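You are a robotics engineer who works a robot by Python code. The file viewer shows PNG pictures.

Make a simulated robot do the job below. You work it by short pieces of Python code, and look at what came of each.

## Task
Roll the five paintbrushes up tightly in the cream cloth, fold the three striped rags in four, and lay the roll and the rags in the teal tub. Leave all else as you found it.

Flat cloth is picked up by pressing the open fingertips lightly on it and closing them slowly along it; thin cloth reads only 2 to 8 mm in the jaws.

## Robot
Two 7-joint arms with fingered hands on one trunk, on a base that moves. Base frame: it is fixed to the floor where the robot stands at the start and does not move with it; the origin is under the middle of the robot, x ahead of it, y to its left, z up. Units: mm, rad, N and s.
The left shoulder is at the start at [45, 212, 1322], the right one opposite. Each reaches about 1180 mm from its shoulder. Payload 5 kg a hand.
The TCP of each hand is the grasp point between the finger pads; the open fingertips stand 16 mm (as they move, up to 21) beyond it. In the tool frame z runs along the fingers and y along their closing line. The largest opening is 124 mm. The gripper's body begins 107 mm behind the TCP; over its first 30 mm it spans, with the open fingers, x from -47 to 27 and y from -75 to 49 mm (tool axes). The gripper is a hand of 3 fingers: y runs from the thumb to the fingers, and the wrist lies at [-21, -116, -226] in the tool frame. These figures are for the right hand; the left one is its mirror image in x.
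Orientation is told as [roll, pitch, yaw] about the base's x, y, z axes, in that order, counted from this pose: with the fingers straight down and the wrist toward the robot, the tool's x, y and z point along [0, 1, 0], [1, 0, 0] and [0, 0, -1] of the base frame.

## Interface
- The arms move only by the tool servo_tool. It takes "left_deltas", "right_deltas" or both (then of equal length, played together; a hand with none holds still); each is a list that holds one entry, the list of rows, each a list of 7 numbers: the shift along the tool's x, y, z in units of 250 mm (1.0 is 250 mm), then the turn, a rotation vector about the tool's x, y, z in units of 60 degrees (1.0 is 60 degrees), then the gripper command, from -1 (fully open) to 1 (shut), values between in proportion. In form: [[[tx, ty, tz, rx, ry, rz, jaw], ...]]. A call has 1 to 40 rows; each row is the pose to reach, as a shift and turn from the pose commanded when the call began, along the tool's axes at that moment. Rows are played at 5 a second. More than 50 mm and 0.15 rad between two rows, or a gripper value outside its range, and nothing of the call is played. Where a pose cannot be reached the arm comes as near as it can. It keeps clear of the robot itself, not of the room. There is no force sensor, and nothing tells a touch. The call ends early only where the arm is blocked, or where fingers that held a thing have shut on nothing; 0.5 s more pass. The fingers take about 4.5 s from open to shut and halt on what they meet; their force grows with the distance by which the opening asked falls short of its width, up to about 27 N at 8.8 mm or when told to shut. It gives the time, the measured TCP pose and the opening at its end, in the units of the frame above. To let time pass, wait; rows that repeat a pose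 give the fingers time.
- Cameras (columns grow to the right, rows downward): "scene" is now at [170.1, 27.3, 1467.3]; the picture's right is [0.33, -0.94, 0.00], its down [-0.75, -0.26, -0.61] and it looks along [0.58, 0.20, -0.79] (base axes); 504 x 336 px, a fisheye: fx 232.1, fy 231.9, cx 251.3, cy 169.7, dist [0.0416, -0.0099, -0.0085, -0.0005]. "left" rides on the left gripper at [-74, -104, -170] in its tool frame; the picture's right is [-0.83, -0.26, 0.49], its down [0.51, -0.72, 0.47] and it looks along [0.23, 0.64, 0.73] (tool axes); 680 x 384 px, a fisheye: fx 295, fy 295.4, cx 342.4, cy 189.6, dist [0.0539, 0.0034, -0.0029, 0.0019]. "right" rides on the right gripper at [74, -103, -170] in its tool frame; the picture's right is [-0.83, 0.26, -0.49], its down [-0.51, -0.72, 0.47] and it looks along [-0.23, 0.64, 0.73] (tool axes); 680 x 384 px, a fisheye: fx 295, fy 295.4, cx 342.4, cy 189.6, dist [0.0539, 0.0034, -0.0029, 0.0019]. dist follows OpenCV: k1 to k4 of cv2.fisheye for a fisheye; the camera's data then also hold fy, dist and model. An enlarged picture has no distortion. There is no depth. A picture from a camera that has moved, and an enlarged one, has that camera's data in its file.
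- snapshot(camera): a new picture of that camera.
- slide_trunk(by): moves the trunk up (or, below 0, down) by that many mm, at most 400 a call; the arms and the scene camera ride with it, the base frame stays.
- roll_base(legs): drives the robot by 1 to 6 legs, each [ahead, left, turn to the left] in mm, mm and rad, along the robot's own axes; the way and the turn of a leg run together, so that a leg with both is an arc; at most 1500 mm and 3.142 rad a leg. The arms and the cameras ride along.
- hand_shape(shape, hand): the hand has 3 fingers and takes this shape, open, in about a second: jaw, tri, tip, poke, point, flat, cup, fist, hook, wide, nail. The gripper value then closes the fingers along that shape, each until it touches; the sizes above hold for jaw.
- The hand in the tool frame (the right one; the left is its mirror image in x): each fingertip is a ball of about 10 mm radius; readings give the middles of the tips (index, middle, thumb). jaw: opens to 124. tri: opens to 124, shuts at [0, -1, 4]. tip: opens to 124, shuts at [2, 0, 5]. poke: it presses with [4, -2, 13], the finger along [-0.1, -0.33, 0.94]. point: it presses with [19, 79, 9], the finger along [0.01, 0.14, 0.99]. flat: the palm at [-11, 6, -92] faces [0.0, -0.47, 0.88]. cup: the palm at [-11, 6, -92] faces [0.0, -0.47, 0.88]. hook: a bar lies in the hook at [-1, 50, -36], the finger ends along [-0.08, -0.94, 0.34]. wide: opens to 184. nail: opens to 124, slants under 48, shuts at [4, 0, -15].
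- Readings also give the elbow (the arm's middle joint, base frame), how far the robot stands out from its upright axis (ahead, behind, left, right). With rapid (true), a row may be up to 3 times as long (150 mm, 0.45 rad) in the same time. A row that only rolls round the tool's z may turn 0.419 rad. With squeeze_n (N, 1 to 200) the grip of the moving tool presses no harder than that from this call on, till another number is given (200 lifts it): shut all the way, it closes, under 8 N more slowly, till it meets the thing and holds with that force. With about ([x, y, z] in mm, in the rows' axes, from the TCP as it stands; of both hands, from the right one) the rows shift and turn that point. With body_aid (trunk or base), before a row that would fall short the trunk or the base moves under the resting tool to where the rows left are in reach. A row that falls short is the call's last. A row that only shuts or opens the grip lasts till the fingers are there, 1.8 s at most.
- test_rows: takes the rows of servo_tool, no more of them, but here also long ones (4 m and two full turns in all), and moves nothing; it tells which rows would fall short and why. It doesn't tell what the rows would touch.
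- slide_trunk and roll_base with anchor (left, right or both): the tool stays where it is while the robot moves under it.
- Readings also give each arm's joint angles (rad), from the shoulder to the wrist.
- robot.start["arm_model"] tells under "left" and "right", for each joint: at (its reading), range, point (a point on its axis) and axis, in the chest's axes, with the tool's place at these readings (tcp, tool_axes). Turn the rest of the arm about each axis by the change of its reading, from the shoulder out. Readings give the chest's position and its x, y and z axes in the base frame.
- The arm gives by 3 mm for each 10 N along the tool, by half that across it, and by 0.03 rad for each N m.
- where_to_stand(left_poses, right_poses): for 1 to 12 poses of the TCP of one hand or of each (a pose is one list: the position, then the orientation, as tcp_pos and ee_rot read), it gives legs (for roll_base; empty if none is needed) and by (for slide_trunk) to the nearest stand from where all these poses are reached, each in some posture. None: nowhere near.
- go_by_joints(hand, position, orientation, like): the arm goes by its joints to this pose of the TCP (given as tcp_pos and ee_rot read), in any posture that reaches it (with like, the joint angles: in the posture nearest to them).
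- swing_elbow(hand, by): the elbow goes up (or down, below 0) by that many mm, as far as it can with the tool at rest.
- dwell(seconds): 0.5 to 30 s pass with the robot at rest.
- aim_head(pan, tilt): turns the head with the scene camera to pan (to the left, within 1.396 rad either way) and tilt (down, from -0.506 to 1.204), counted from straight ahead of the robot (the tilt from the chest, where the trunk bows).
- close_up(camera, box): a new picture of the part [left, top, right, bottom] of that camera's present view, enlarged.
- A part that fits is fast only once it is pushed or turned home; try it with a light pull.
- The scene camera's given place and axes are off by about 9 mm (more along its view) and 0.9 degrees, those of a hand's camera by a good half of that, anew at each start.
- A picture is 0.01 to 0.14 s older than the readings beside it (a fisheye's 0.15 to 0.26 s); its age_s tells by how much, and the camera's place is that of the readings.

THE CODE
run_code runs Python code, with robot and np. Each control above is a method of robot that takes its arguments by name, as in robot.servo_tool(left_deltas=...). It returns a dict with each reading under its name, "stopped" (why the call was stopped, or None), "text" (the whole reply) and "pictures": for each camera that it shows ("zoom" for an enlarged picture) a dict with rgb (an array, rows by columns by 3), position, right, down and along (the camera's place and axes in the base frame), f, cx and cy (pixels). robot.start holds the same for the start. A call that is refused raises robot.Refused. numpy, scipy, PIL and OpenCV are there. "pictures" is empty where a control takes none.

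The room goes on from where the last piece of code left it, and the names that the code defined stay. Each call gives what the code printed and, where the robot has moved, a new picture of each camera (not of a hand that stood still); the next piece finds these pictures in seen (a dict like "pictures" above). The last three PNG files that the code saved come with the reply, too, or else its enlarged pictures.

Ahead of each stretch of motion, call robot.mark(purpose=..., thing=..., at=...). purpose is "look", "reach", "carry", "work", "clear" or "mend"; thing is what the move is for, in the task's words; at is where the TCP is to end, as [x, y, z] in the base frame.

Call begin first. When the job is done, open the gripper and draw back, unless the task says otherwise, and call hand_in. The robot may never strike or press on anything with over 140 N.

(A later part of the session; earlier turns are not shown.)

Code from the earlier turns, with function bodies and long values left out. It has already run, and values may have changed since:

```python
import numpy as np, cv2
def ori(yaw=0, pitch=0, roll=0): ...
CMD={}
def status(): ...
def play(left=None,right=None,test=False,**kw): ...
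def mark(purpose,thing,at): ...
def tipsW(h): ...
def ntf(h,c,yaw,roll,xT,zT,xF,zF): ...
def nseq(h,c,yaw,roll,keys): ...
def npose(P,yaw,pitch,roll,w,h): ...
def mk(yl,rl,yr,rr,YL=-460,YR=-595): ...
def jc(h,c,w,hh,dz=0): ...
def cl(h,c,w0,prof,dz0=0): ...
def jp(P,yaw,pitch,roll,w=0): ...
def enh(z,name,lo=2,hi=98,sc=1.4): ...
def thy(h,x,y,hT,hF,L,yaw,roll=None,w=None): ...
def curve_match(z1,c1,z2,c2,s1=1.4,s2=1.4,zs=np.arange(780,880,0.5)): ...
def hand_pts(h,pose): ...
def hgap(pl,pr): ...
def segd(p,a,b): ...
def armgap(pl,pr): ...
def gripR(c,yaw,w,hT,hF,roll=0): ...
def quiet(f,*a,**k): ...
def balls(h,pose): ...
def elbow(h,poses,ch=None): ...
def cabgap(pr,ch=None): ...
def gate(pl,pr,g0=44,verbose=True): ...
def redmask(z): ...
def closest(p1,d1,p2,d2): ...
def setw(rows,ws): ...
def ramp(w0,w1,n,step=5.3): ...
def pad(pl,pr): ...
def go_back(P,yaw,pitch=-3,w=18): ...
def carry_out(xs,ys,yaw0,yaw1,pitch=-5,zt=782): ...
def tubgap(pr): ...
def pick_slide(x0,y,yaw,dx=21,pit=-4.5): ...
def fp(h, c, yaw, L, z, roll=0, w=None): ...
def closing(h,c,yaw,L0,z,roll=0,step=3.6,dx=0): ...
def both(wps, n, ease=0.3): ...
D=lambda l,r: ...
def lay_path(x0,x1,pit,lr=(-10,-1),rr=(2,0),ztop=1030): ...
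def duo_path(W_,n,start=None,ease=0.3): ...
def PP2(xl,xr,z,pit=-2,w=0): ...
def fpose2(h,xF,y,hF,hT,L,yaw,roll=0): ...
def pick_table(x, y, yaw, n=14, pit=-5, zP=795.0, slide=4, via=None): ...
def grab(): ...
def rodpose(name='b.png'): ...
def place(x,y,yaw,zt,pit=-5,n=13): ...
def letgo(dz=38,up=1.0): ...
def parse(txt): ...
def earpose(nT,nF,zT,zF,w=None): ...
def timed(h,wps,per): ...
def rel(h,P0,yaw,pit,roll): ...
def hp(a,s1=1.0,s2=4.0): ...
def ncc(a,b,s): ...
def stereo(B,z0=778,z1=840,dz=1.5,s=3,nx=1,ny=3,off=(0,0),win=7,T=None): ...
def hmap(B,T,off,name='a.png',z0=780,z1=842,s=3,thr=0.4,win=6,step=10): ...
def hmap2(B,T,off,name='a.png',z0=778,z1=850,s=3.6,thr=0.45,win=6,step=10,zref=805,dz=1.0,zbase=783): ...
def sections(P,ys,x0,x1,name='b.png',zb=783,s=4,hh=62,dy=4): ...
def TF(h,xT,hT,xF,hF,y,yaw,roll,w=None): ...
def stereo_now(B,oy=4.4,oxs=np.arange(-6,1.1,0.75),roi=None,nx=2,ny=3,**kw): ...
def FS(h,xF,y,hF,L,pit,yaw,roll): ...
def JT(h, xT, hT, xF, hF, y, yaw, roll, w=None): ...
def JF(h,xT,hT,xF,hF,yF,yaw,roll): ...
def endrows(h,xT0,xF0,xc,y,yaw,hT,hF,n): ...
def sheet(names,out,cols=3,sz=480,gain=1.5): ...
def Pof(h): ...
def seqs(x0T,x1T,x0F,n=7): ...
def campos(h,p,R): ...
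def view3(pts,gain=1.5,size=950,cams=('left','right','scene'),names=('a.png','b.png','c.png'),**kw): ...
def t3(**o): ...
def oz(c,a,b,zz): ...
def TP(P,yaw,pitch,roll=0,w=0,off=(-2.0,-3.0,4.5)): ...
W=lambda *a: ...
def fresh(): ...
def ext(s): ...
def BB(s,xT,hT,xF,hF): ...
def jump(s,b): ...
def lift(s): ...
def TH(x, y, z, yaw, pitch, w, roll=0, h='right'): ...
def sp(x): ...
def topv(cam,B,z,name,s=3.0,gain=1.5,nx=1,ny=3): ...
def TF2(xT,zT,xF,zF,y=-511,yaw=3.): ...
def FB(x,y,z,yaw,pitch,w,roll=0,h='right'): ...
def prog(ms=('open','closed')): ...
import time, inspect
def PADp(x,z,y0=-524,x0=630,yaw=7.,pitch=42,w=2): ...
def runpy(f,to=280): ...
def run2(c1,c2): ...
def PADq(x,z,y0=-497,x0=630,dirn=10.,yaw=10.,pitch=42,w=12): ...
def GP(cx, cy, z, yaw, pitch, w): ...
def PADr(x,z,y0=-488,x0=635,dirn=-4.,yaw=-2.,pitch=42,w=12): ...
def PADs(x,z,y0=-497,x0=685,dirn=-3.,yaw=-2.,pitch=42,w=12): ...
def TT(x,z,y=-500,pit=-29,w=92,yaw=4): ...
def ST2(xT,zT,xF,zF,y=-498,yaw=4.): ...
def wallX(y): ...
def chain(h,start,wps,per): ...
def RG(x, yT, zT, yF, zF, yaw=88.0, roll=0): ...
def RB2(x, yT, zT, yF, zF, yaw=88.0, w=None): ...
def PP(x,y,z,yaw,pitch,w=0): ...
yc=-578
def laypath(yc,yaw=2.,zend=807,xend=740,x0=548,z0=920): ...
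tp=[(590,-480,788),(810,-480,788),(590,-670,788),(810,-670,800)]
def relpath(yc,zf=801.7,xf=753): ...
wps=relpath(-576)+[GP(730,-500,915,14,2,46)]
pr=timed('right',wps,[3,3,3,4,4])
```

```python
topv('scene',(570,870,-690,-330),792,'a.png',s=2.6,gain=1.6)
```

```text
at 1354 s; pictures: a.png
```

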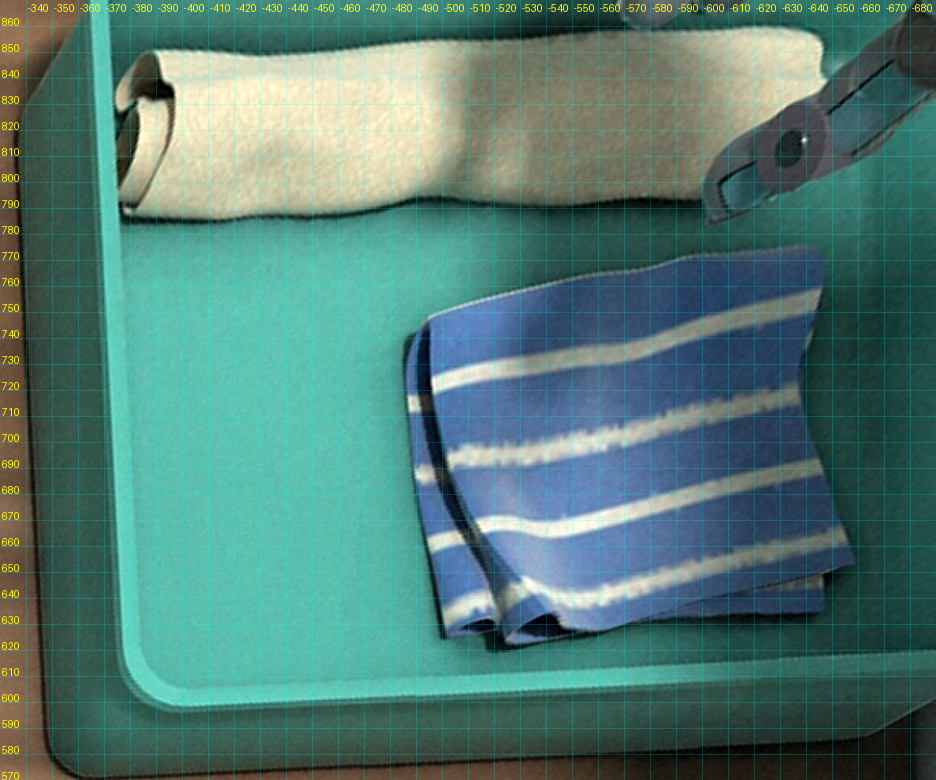

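```python
wr=[GP(680,-330,925,34,0,46), GP(540,-90,900,68,0,44), RG(418,34,838,97,835,yaw=91), RB2(413,41,807,103,803.5,yaw=92)]
pr=timed('right',wr,[5,7,6,4])
print([balls('right',p).round().tolist() for p in pr[::3]])
if gate([tuple(CMD['left'])],pr):
    mark('reach','pink striped rag',pr[-1][0])
    r=play(None,pr); status(); print(tipsW('right').round(1), balls('right',CMD['right']).round(1))
    time.sleep(0.7)
    pk=[(345,120,780),(480,120,780),(345,-60,780),(480,-60,800)]
    view3(pk,gain=1.4,cams=('right','scene'),names=('a.png','b.png')); topv('right',(330,500,-80,140),787,'c.png',s=3.5,gain=1.3)
```

```text
[[[750.0, -446.0, 916.0], [758.0, -469.0, 916.0], [690.0, -475.0, 919.0]], [[716.0, -338.0, 923.0], [729.0, -360.0, 923.0], [663.0, -379.0, 925.0]], [[665.0, -231.0, 924.0], [682.0, -249.0, 924.0], [623.0, -283.0, 924.0]], [[595.0, -125.0, 914.0], [617.0, -138.0, 914.0], [568.0, -185.0, 914.0]], [[514.0, -23.0, 890.0], [538.0, -30.0, 890.0], [504.0, -87.0, 891.0]], [[439.0, 63.0, 855.0], [464.0, 61.0, 855.0], [444.0, -2.0, 859.0]], [[401.0, 104.0, 825.0], [426.0, 106.0, 825.0], [412.0, 42.0, 829.0]], [[402.0, 103.0, 804.0], [427.0, 104.0, 803.0], [413.0, 40.0, 807.0]]]
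left err 0.0 margin [1.04, 1.01, 0.5, 0.38, 1.7, 1.4, 2.7] elbowY 778.0 wristY 508.0 max dw 0
right err 0.2 margin [1.89, 1.07, 1.34, 0.38, 1.49, 0.84, 2.42] elbowY -518.0 wristY -519.0 max dw 0.3
camgap 484 | hgap 332 arm 454 cab 299 -> True
left W [614.4 426.9 952.8] ypr [-34.9   0.    0. ] w 120.1 | cmd-meas [-0.4 -2.2  0.3] [ 0.1 -0.1  0. ] elbow [ 213.  778. 1332.] q [1.92, 1.56, -2.06, 2.13, 1.17, -0.6, 0.29]
right W [412.5  73.7 810.5] ypr [91.8  2.3 -0.2] w 42.3 | cmd-meas [-0.6 -1.6 -0. ] [0.  0.2 0.2] elbow [ 209. -411. 1032.] q [0.88, 0.67, -1.23, 2.1, 1.12, -1.12, -0.57]
t 1358.5 stopped None trunk [-528.0, 35.0]
[[403.5 104.1 804.5]
 [427.6 104.1 803.9]
 [413.3  41.4 809. ]] [[401.8 102.6 803.5]
 [426.8 104.  803.5]
 [413.   40.5 807. ]]
at 1358 s; pictures: scene, right, a.png, b.png, c.png
```

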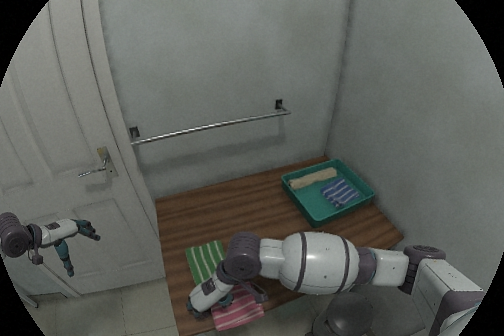

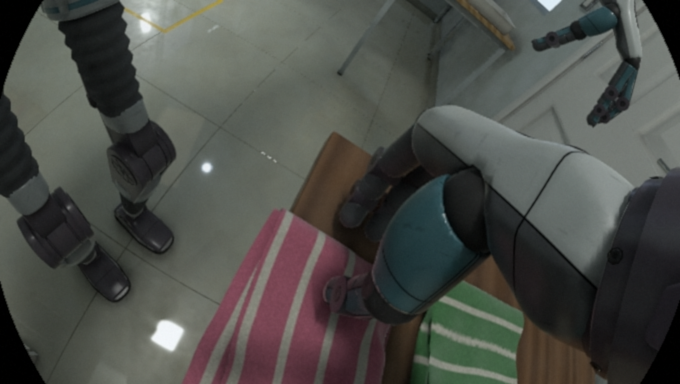

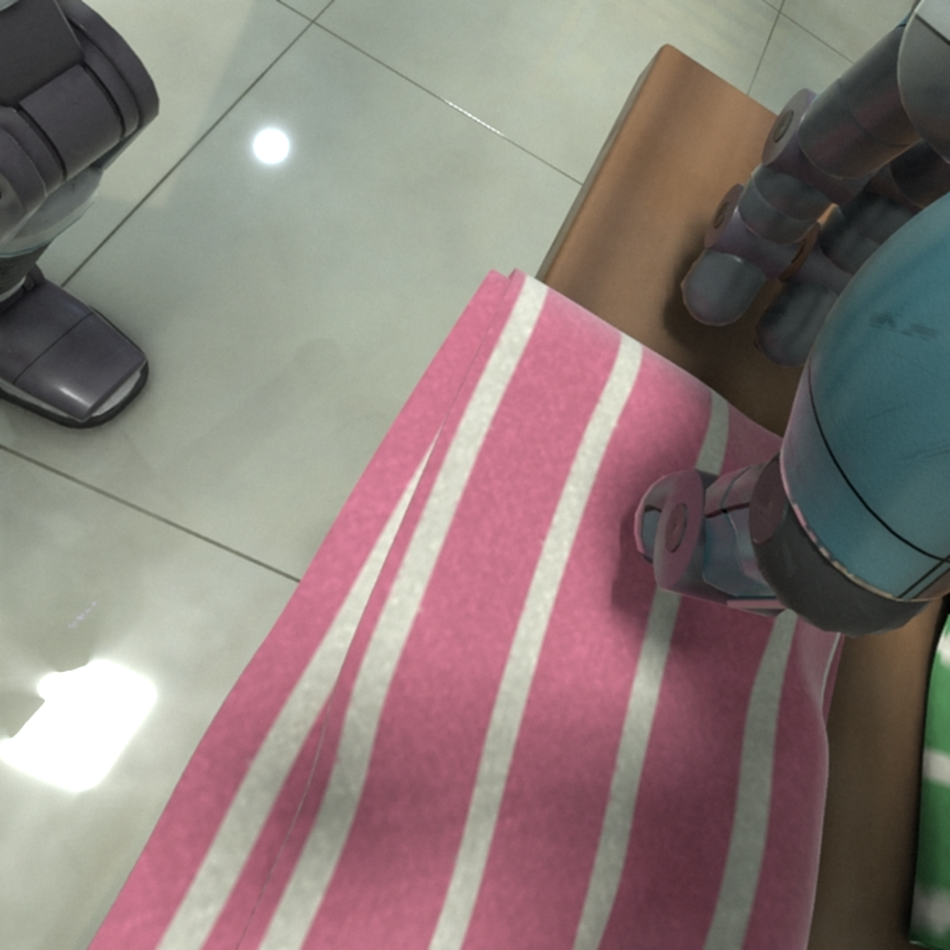

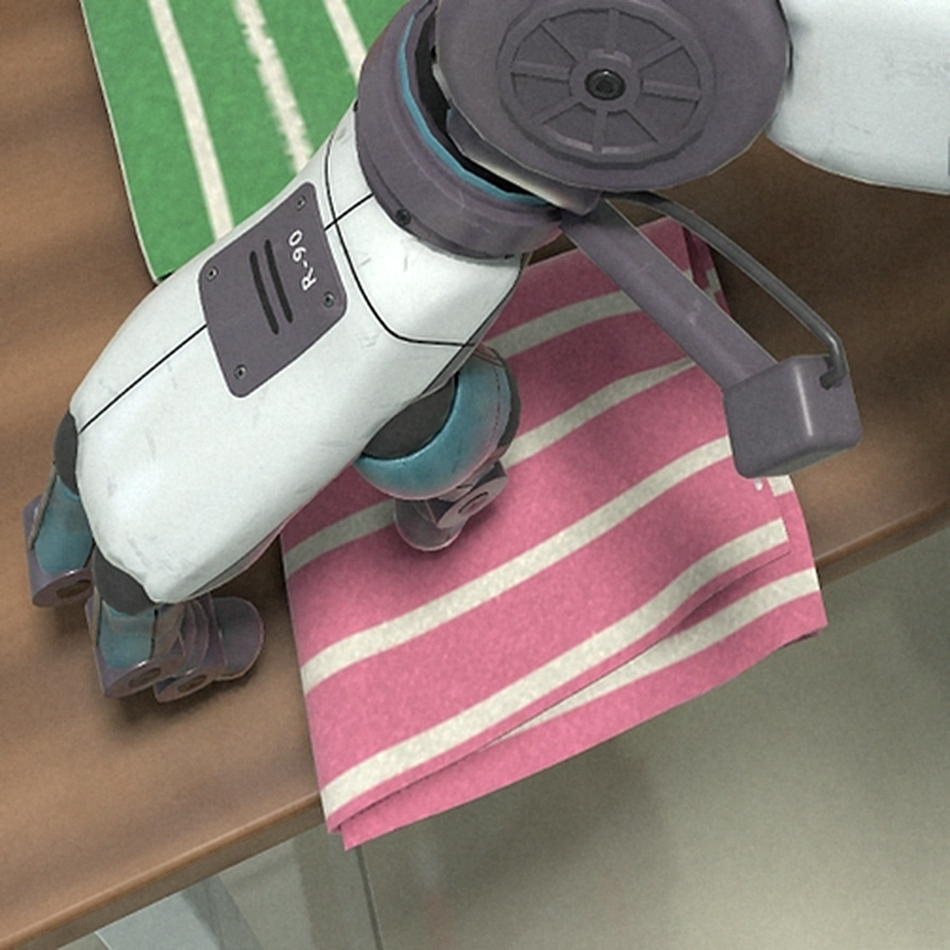

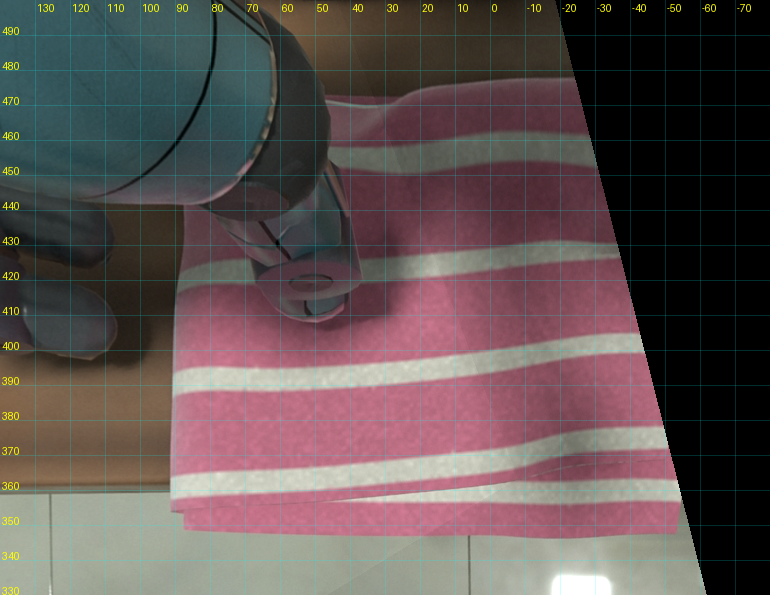

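```python
def push_fold(x,yT,yF0,yF1,yaw,dz=0):
    pr=[RB2(x,yT-1,801.5+dz,yF0+1,798+dz,yaw),RB2(x,yT,797.3+dz,yF0+1,793.6+dz,yaw),RB2(x,yT,795.2+dz,yF0,791.4+dz,yaw)]
    for y in np.linspace(yF0,yF1,8)[1:]: pr.append(RB2(x,yT,794.9+dz,y,791.2+dz,yaw))
    return pr+[pr[-1]]
pr=push_fold(413,40,101,76,92,dz=-0.6)
if gate([tuple(CMD['left'])],pr):
    mark('reach','pink striped rag',pr[-1][0])
    r=play(None,pr,squeeze_n=15); status(); print(tipsW('right').round(1), balls('right',CMD['right']).round(1))
    time.sleep(0.7)
    view3(pk,gain=1.4,cams=('right','scene','left'))
```

```text
left err 0.0 margin [1.05, 1.01, 0.5, 0.38, 1.71, 1.4, 2.7] elbowY 778.0 wristY 508.0 max dw 0
right err 0.1 margin [2.03, 1.07, 1.32, 0.43, 1.73, 0.88, 2.4] elbowY -417.0 wristY -40.0 max dw 3.6
camgap 496 | hgap 340 arm 457 cab 296 -> True
left W [614.3 427.  952.5] ypr [-34.9   0.    0. ] w 120.1 | cmd-meas [-0.2 -2.3  0.6] [ 0.1 -0.1  0. ] elbow [ 214.  778. 1332.] q [1.92, 1.56, -2.07, 2.13, 1.17, -0.6, 0.29]
right W [413.3  60.2 797.7] ypr [91.8  4.4 -0.2] w 14.4 | cmd-meas [-1.  -1.9 -0.8] [0.2 0.2 0.2] elbow [ 206. -416. 1033.] q [0.88, 0.68, -1.24, 2.08, 1.1, -1.13, -0.58]
t 1361.1 stopped None trunk [-528.0, 35.0]
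[[403.9  71.8 793.7]
 [428.2  75.6 793.7]
 [412.9  51.8 796.6]] [[402.7  75.6 790.6]
 [427.7  77.  790.6]
 [413.   39.5 794.3]]
at 1361 s; pictures: scene, right, a.png, b.png, c.png
```

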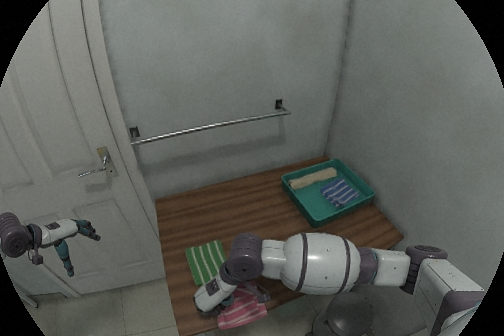

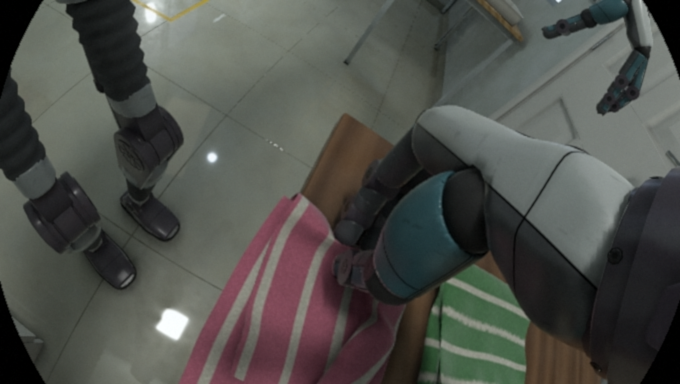

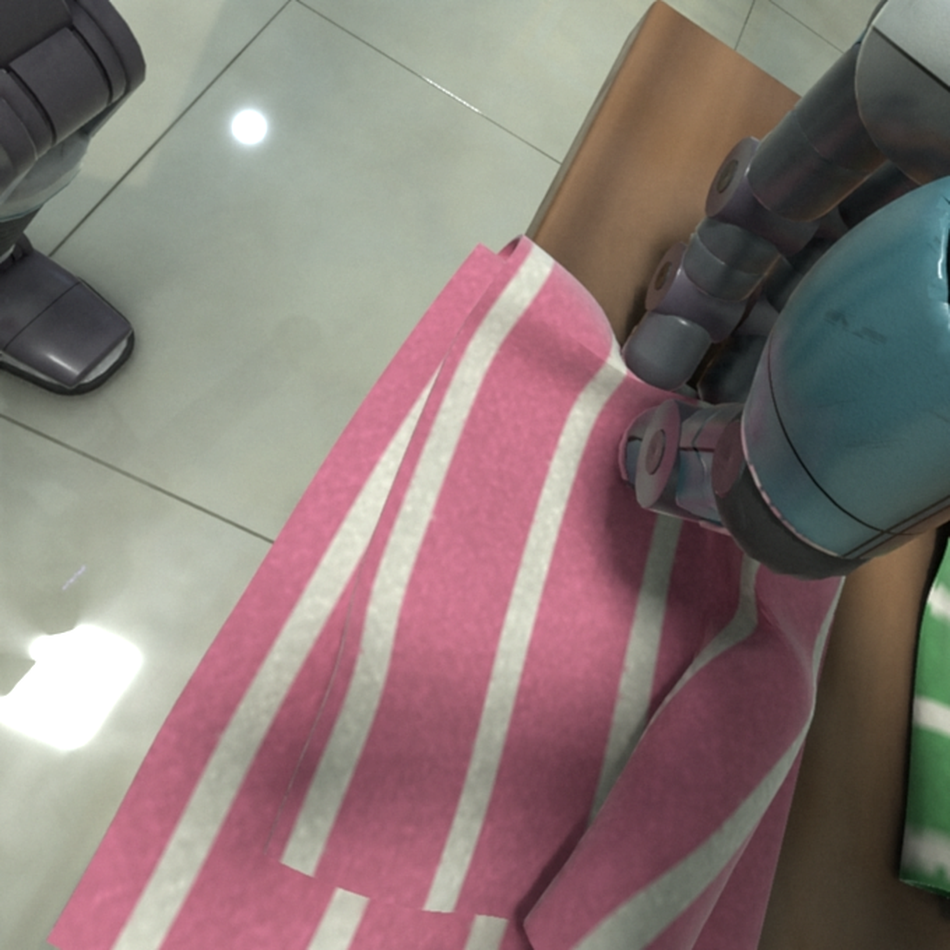

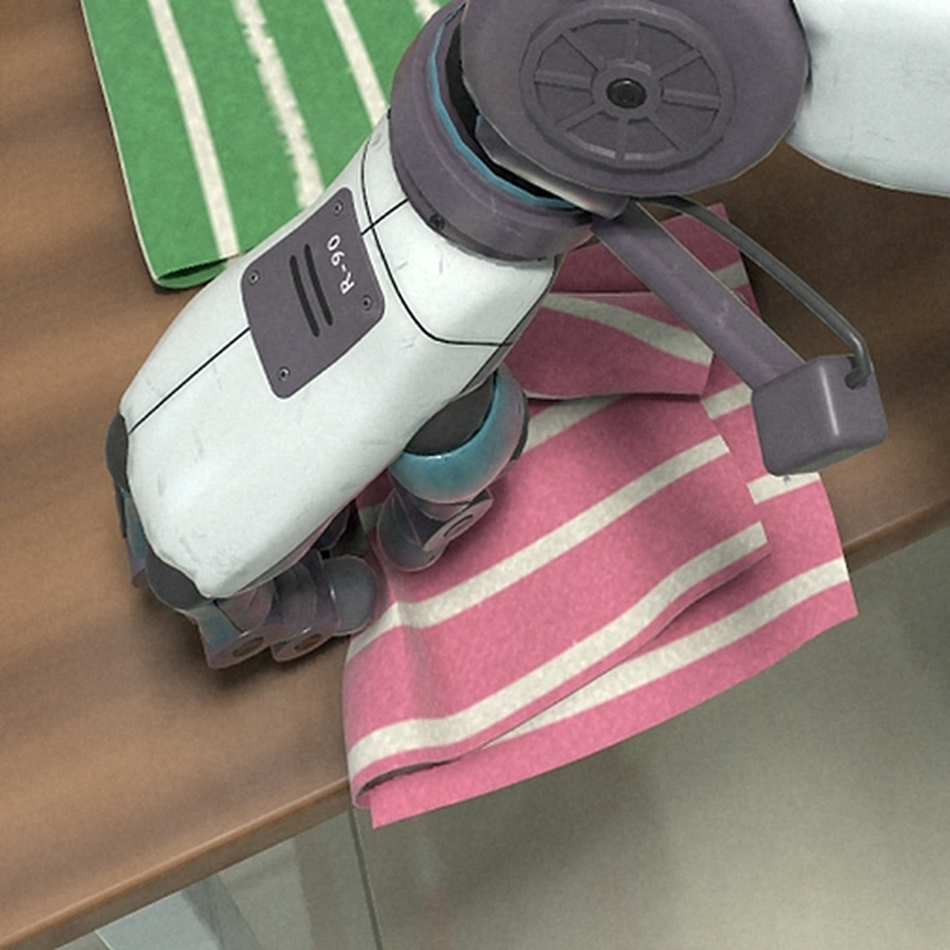

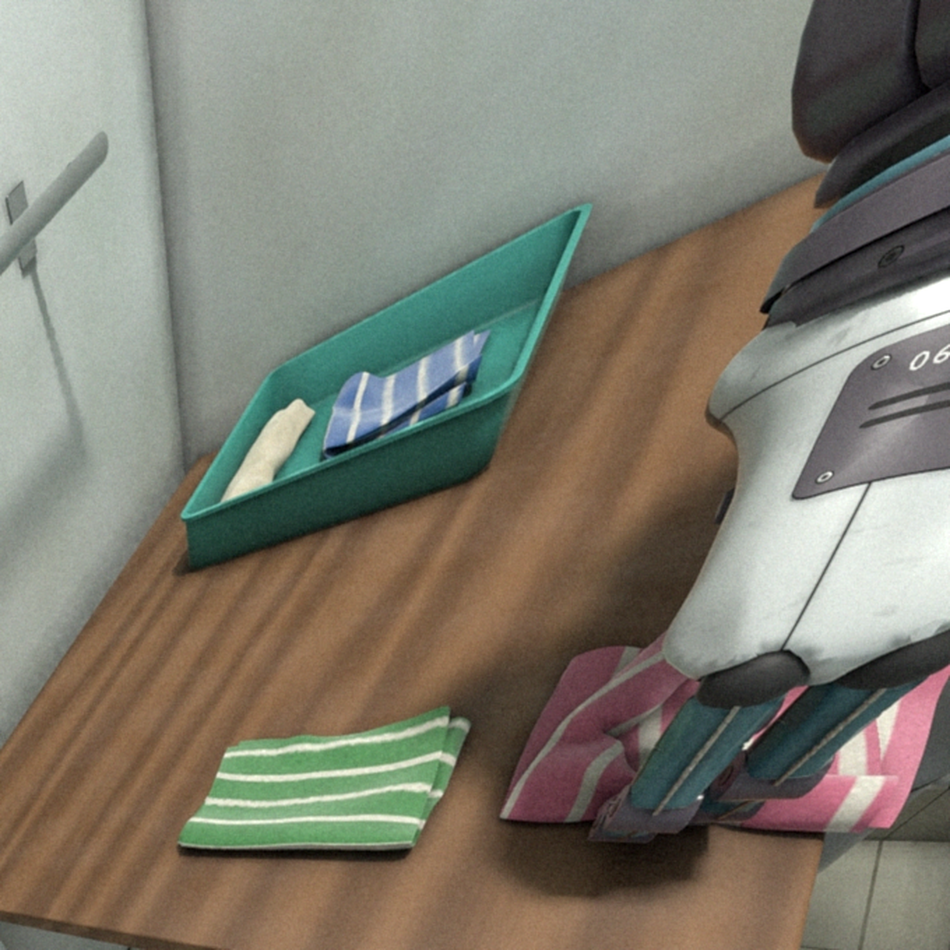

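```python
view3([(375,95,782),(450,95,782),(375,25,782),(450,25,815)],gain=1.7,cams=('right','scene','left'))
```

```text
at 1361 s; pictures: a.png, b.png, c.png
```

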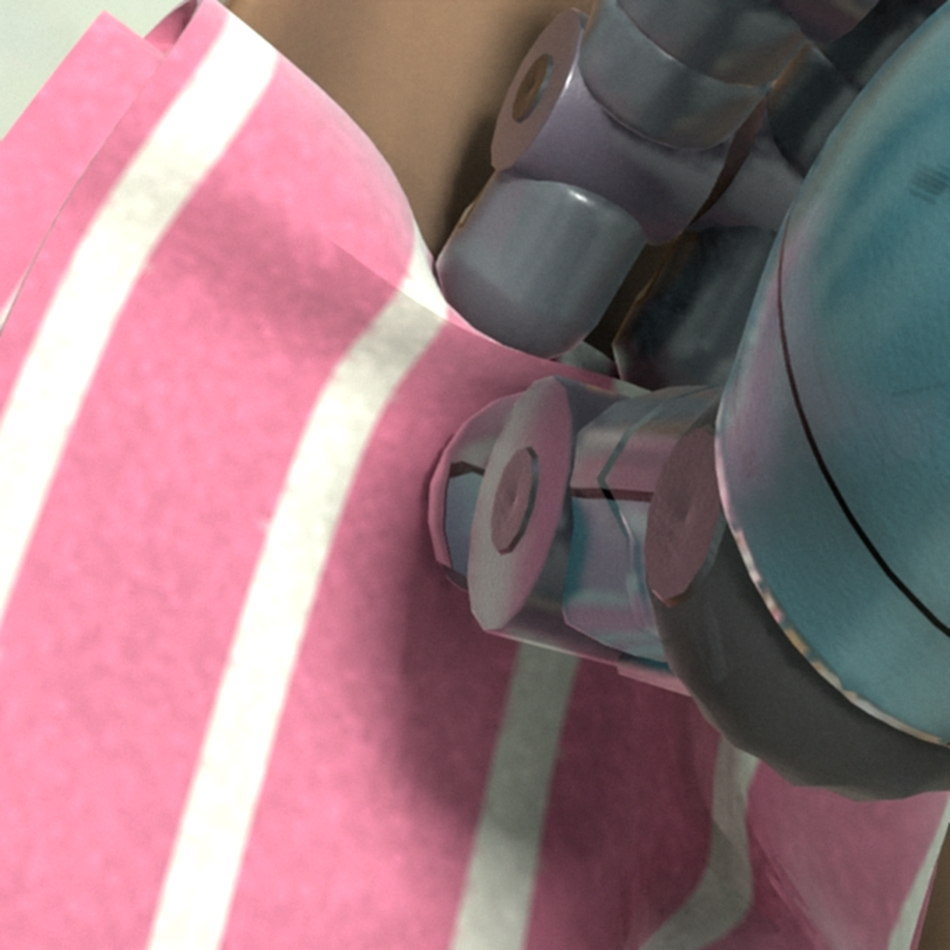

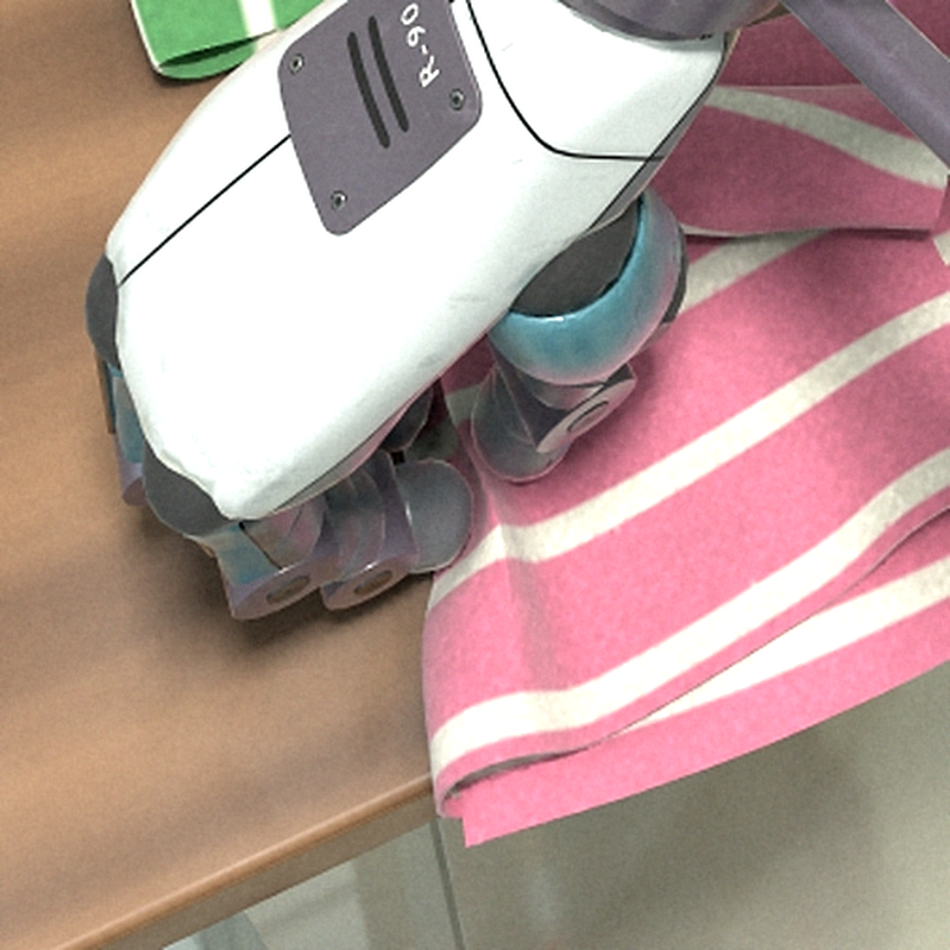

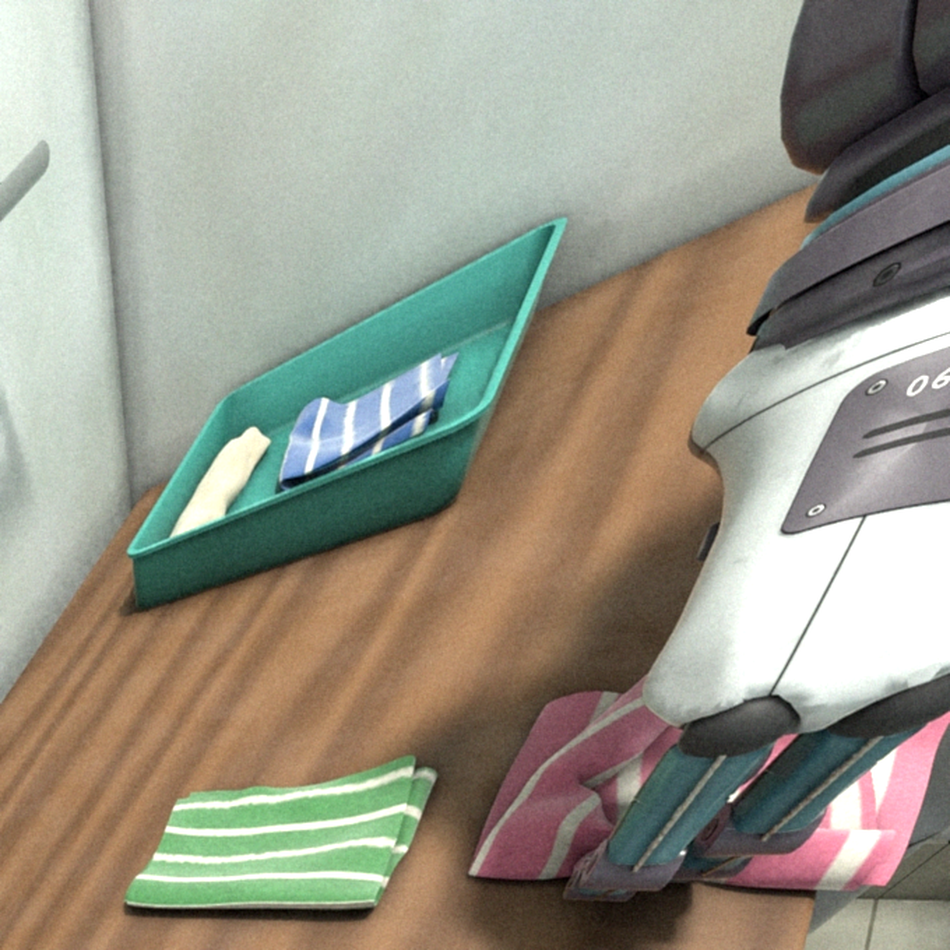

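```python
pr=[]
for t in np.linspace(0,1,9)[1:]: pr.append(RB2(413+1*t,40-31*t,794.8,76+8*min(1,2*t),791.6,92))
pr+=[pr[-1]]
if gate([tuple(CMD['left'])],pr):
    mark('mend','pink striped rag: even its halves',pr[-1][0])
    r=play(None,pr,squeeze_n=15); status(); print(tipsW('right').round(1), balls('right',CMD['right']).round(1))
    time.sleep(0.7)
    view3(pk,gain=1.4,cams=('right','scene'),names=('a.png','b.png')); topv('scene',(330,500,-100,120),785,'c.png',s=3.5,gain=1.3)
```

```text
left err 0.0 margin [1.05, 1.01, 0.5, 0.38, 1.71, 1.4, 2.7] elbowY 778.0 wristY 508.0 max dw 0
right err 0.2 margin [2.02, 1.1, 1.33, 0.43, 1.69, 0.9, 2.35] elbowY -430.0 wristY -62.0 max dw 5.9
camgap 507 | hgap 351 arm 468 cab 291 -> True
left W [614.4 426.9 952.8] ypr [-34.9   0.    0. ] w 120.1 | cmd-meas [-0.4 -2.2  0.3] [ 0.1 -0.1  0. ] elbow [ 213.  778. 1332.] q [1.92, 1.56, -2.06, 2.13, 1.17, -0.6, 0.29]
right W [413.   48.4 799. ] ypr [91.9  1.7 -0. ] w 55.8 | cmd-meas [-0.3 -1.7 -0.4] [0.1 0.  0.1] elbow [ 193. -429. 1040.] q [0.87, 0.72, -1.22, 2.08, 1.17, -1.09, -0.64]
t 1363.8 stopped None trunk [-528.0, 35.0]
[[402.5  85.7 793. ]
 [427.5  86.4 792.9]
 [415.1   9.6 797.1]] [[402.4  83.6 791.6]
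 [427.4  85.  791.6]
 [414.    8.5 794.8]]
at 1364 s; pictures: scene, right, a.png, b.png, c.png
```

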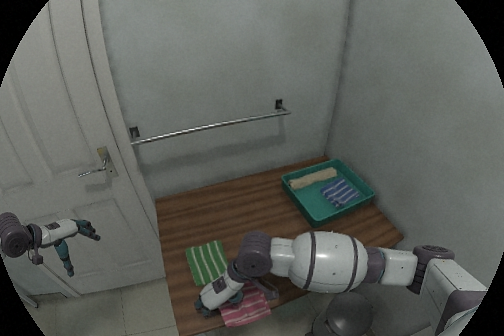

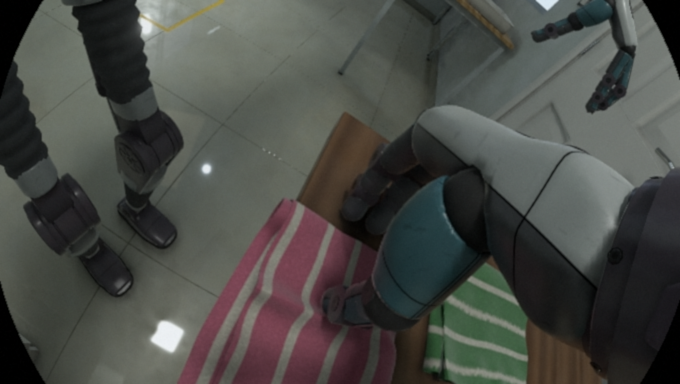

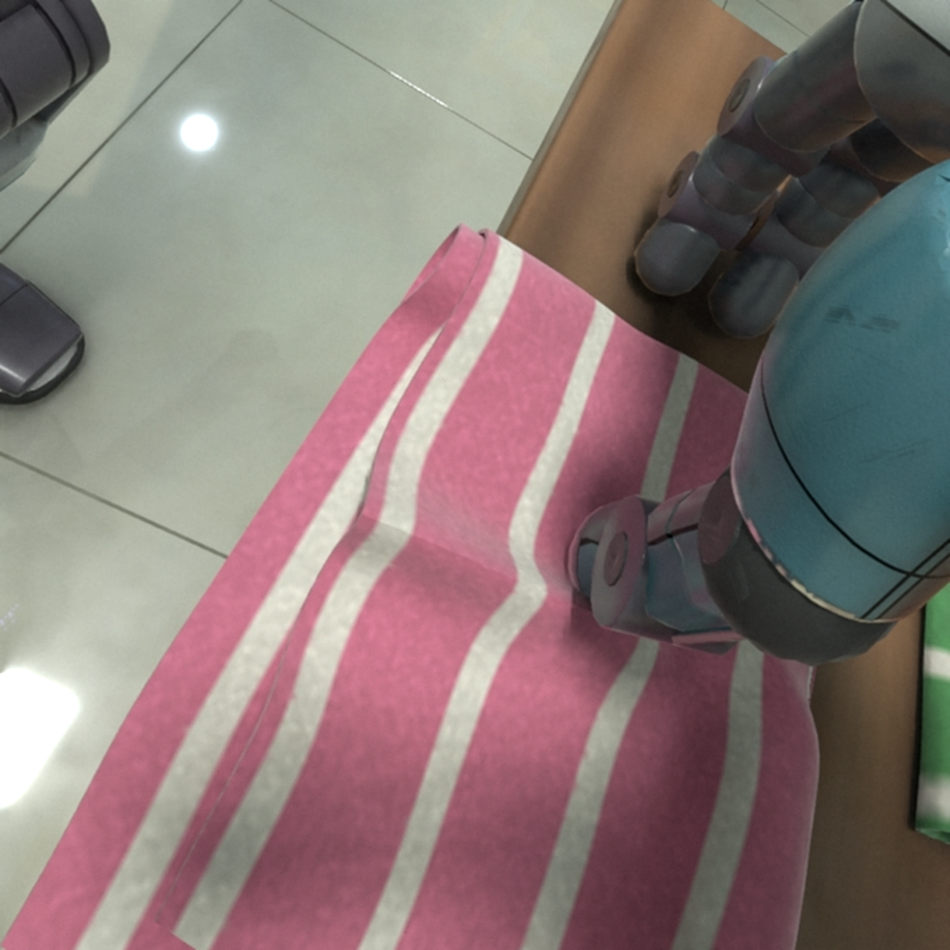

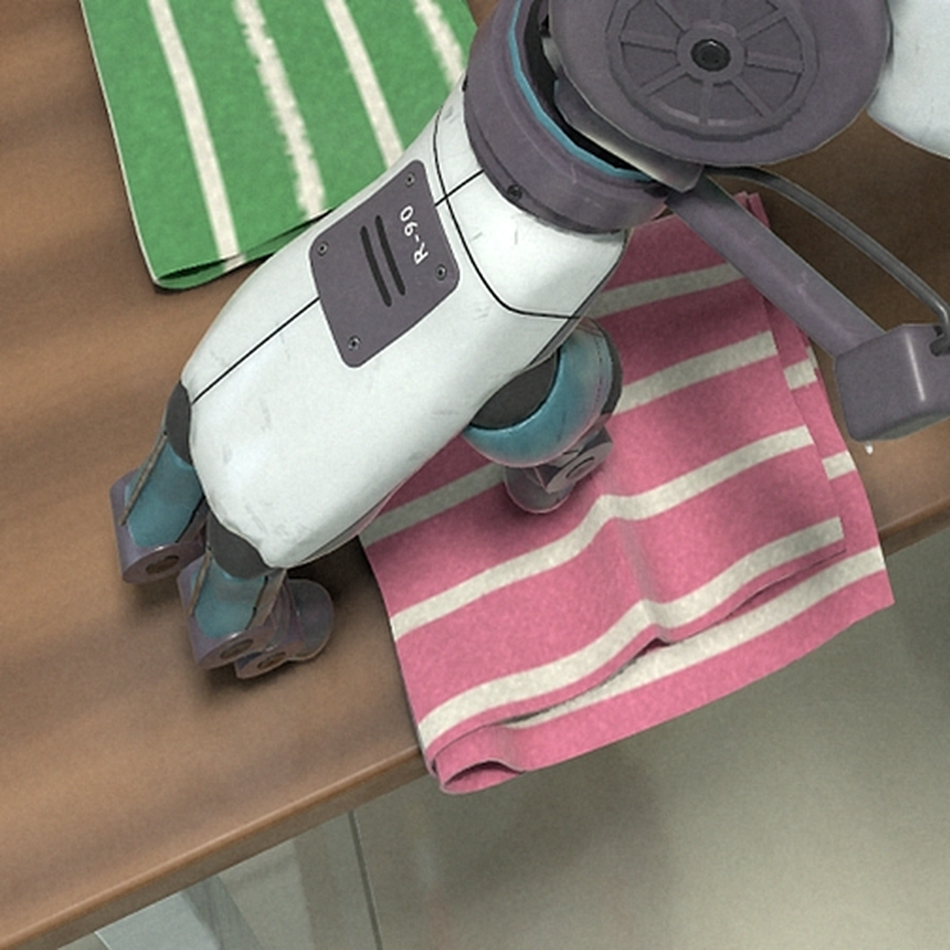

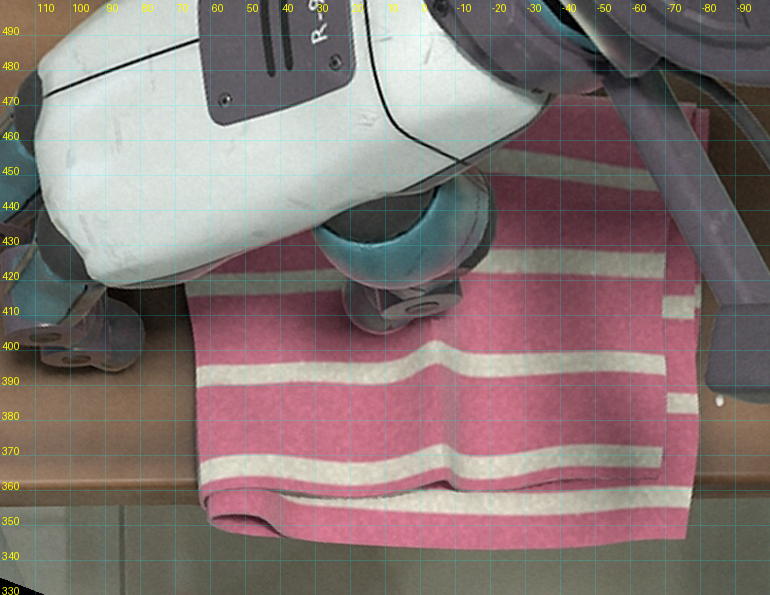

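```python
pr=[]
for t in np.linspace(0,1,14)[1:]: pr.append(RB2(414,9-9*t**2,795.0,84-47*t,791.2,91))
pr+=[pr[-1]]
if gate([tuple(CMD['left'])],pr):
    mark('reach','pink striped rag',pr[-1][0])
    r=play(None,pr,squeeze_n=15); status(); print(tipsW('right').round(1), balls('right',CMD['right']).round(1))
    time.sleep(0.7)
    pk=[(345,90,780),(480,90,780),(345,-90,780),(480,-90,800)]
    view3(pk,gain=1.4,cams=('right','scene'),names=('a.png','b.png')); view3([(375,60,782),(450,60,782),(375,-10,782),(450,-10,815)],gain=1.5,cams=('right',),names=('c.png',))
```

```text
left err 0.0 margin [1.05, 1.01, 0.5, 0.38, 1.7, 1.4, 2.7] elbowY 777.0 wristY 508.0 max dw 0
right err 0.0 margin [2.02, 1.13, 1.35, 0.42, 1.7, 0.9, 2.36] elbowY -443.0 wristY -80.0 max dw 3.6
camgap 520 | hgap 361 arm 482 cab 291 -> True
left W [614.3 427.  952.7] ypr [-34.9   0.    0. ] w 120.1 | cmd-meas [-0.2 -2.3  0.4] [ 0.1 -0.1  0. ] elbow [ 214.  778. 1332.] q [1.92, 1.56, -2.06, 2.13, 1.17, -0.6, 0.29]
right W [414.3  20.5 798.3] ypr [91.   4.  -0.1] w 13.0 | cmd-meas [-0.6 -1.7 -0.7] [-0.2  0.1 -0.1] elbow [ 186. -442. 1051.] q [0.87, 0.76, -1.22, 2.09, 1.16, -1.1, -0.64]
t 1367.1 stopped None trunk [-528.0, 35.0]
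[[405.9  33.  794. ]
 [429.2  38.4 792.5]
 [414.6   8.9 796.5]] [[404.4  36.8 791.2]
 [429.3  37.7 791.2]
 [414.   -0.5 795. ]]
at 1367 s; pictures: scene, right, a.png, b.png, c.png
```

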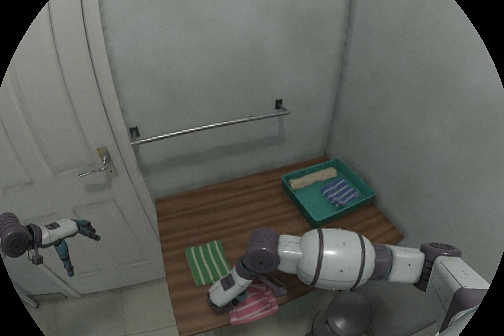

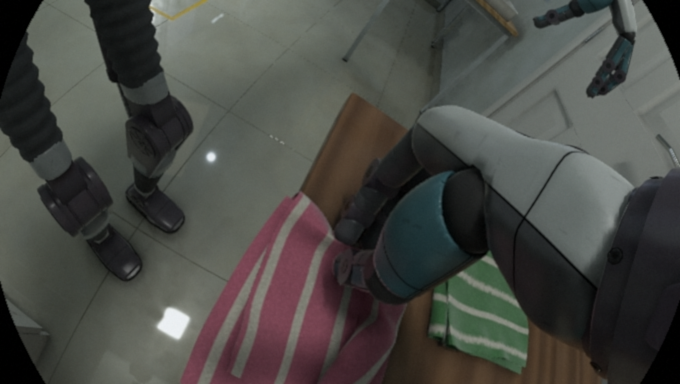

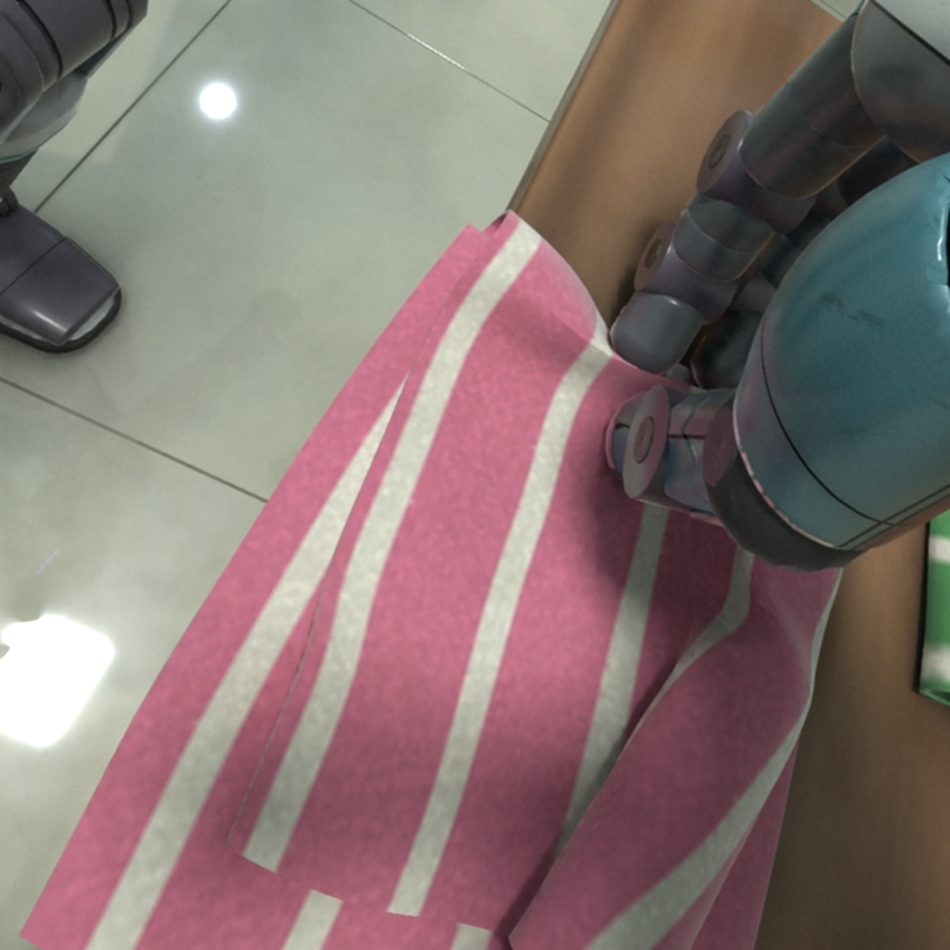

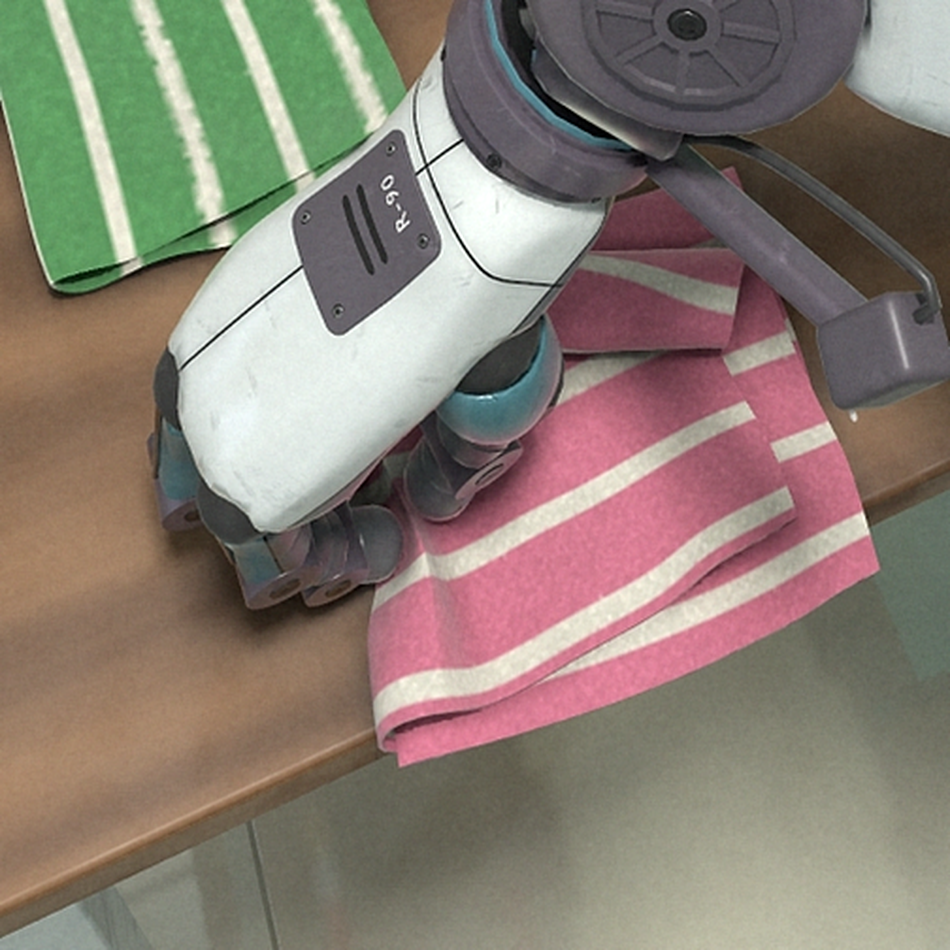

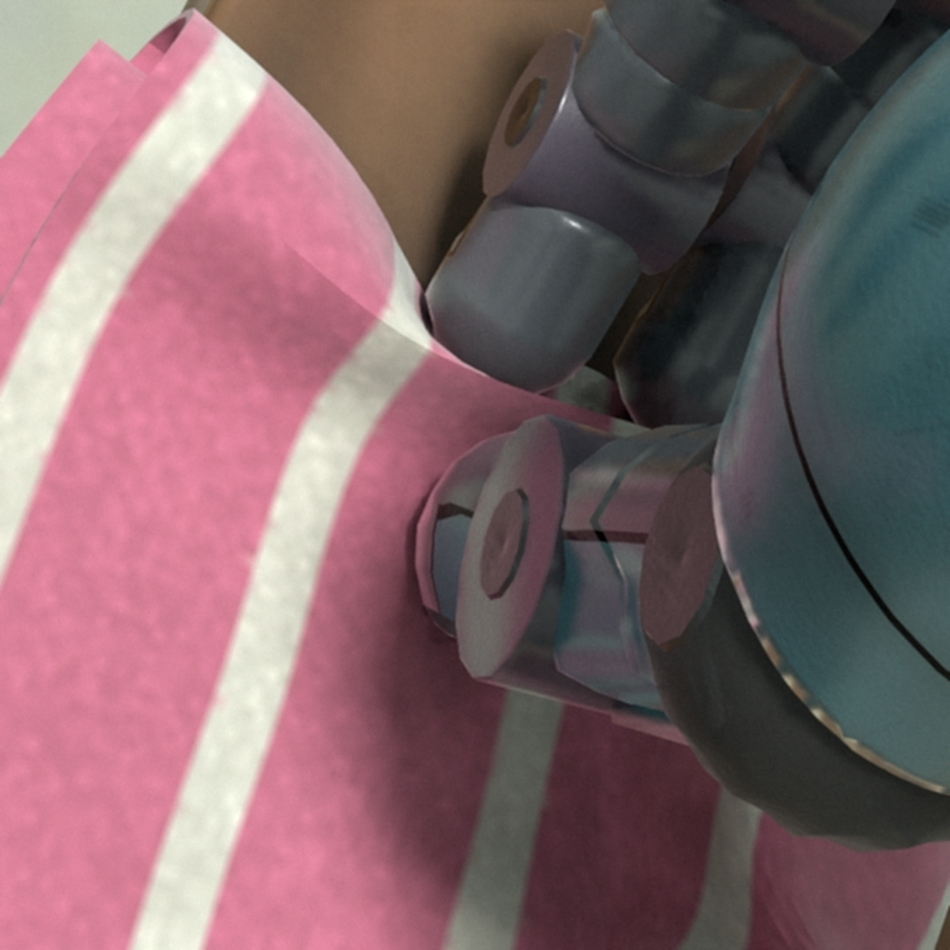

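```python
p0=CMD['right'][0].copy(); print(p0.round(1))
pr=[(p0+[0,1.0,0.0],ori(91,3.5,0),11),(p0+[0,2,0.3],ori(91,3,0),6),(p0+[0,2.5,1.0],ori(91,2.5,0),1)]+[(p0+[0,2.5,1.2],ori(91,2.5,0),0)]*3
mark('reach','pink striped rag',pr[-1][0])
r=play(None,pr,squeeze_n=20); status(); print(tipsW('right').round(1))
wps=[(np.array([417,14,825.]),ori(90,1,0),0),(np.array([424,-4,860.]),ori(88,0,0),0)]
pr=timed('right',wps,[4,3])
if gate([tuple(CMD['left'])],pr):
    mark('carry','pink striped rag',pr[-1][0])
    r=play(None,pr); status(); print(tipsW('right').round(1))
    time.sleep(0.7)
    view3([(345,50,780),(490,50,780),(345,-80,780),(490,-80,870)],gain=1.4,cams=('right','left','scene'))
```

```text
[413.7  18.8 797.6]
left W [614.5 426.9 952.7] ypr [-34.9   0.    0. ] w 120.1 | cmd-meas [-0.4 -2.3  0.4] [ 0.1 -0.1  0. ] elbow [ 213.  778. 1332.] q [1.92, 1.56, -2.06, 2.13, 1.17, -0.6, 0.29]
right W [414.1  23.6 799. ] ypr [91.1  2.7  0. ] w 4.8 | cmd-meas [-0.4 -2.2 -0.2] [ 0.2  0.  -0.1] elbow [ 182. -443. 1050.] q [0.87, 0.76, -1.21, 2.09, 1.18, -1.09, -0.66]
t 1368.7 stopped None trunk [-528.0, 35.0]
[[406.1  33.3 794.1]
 [429.7  32.6 796.5]
 [413.9  16.5 797.1]]
left err 0.0 margin [1.05, 1.01, 0.5, 0.38, 1.7, 1.4, 2.7] elbowY 778.0 wristY 508.0 max dw 0
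right err 0.2 margin [2.02, 1.18, 1.37, 0.35, 1.57, 0.92, 2.34] elbowY -473.0 wristY -120.0 max dw 0.0
camgap 541 | hgap 378 arm 505 cab 290 -> True
left W [614.7 427.  952.6] ypr [-34.9   0.    0. ] w 120.1 | cmd-meas [-0.6 -2.3  0.5] [ 0.1 -0.1  0. ] elbow [ 214.  778. 1332.] q [1.92, 1.56, -2.06, 2.13, 1.17, -0.6, 0.29]
right W [424.8  -2.2 860.3] ypr [88.2  0.1 -0.1] w 4.6 | cmd-meas [-0.8 -1.8 -0.3] [ 0.1  0.1 -0.2] elbow [ 174. -471. 1080.] q [0.9, 0.84, -1.13, 2.16, 1.29, -1.09, -0.63]
t 1370.7 stopped None trunk [-528.0, 35.0]
[[416.9   9.6 855.3]
 [440.8   6.  858.2]
 [424.2  -9.2 858.1]]
at 1371 s; pictures: scene, right, a.png, b.png, c.png
```

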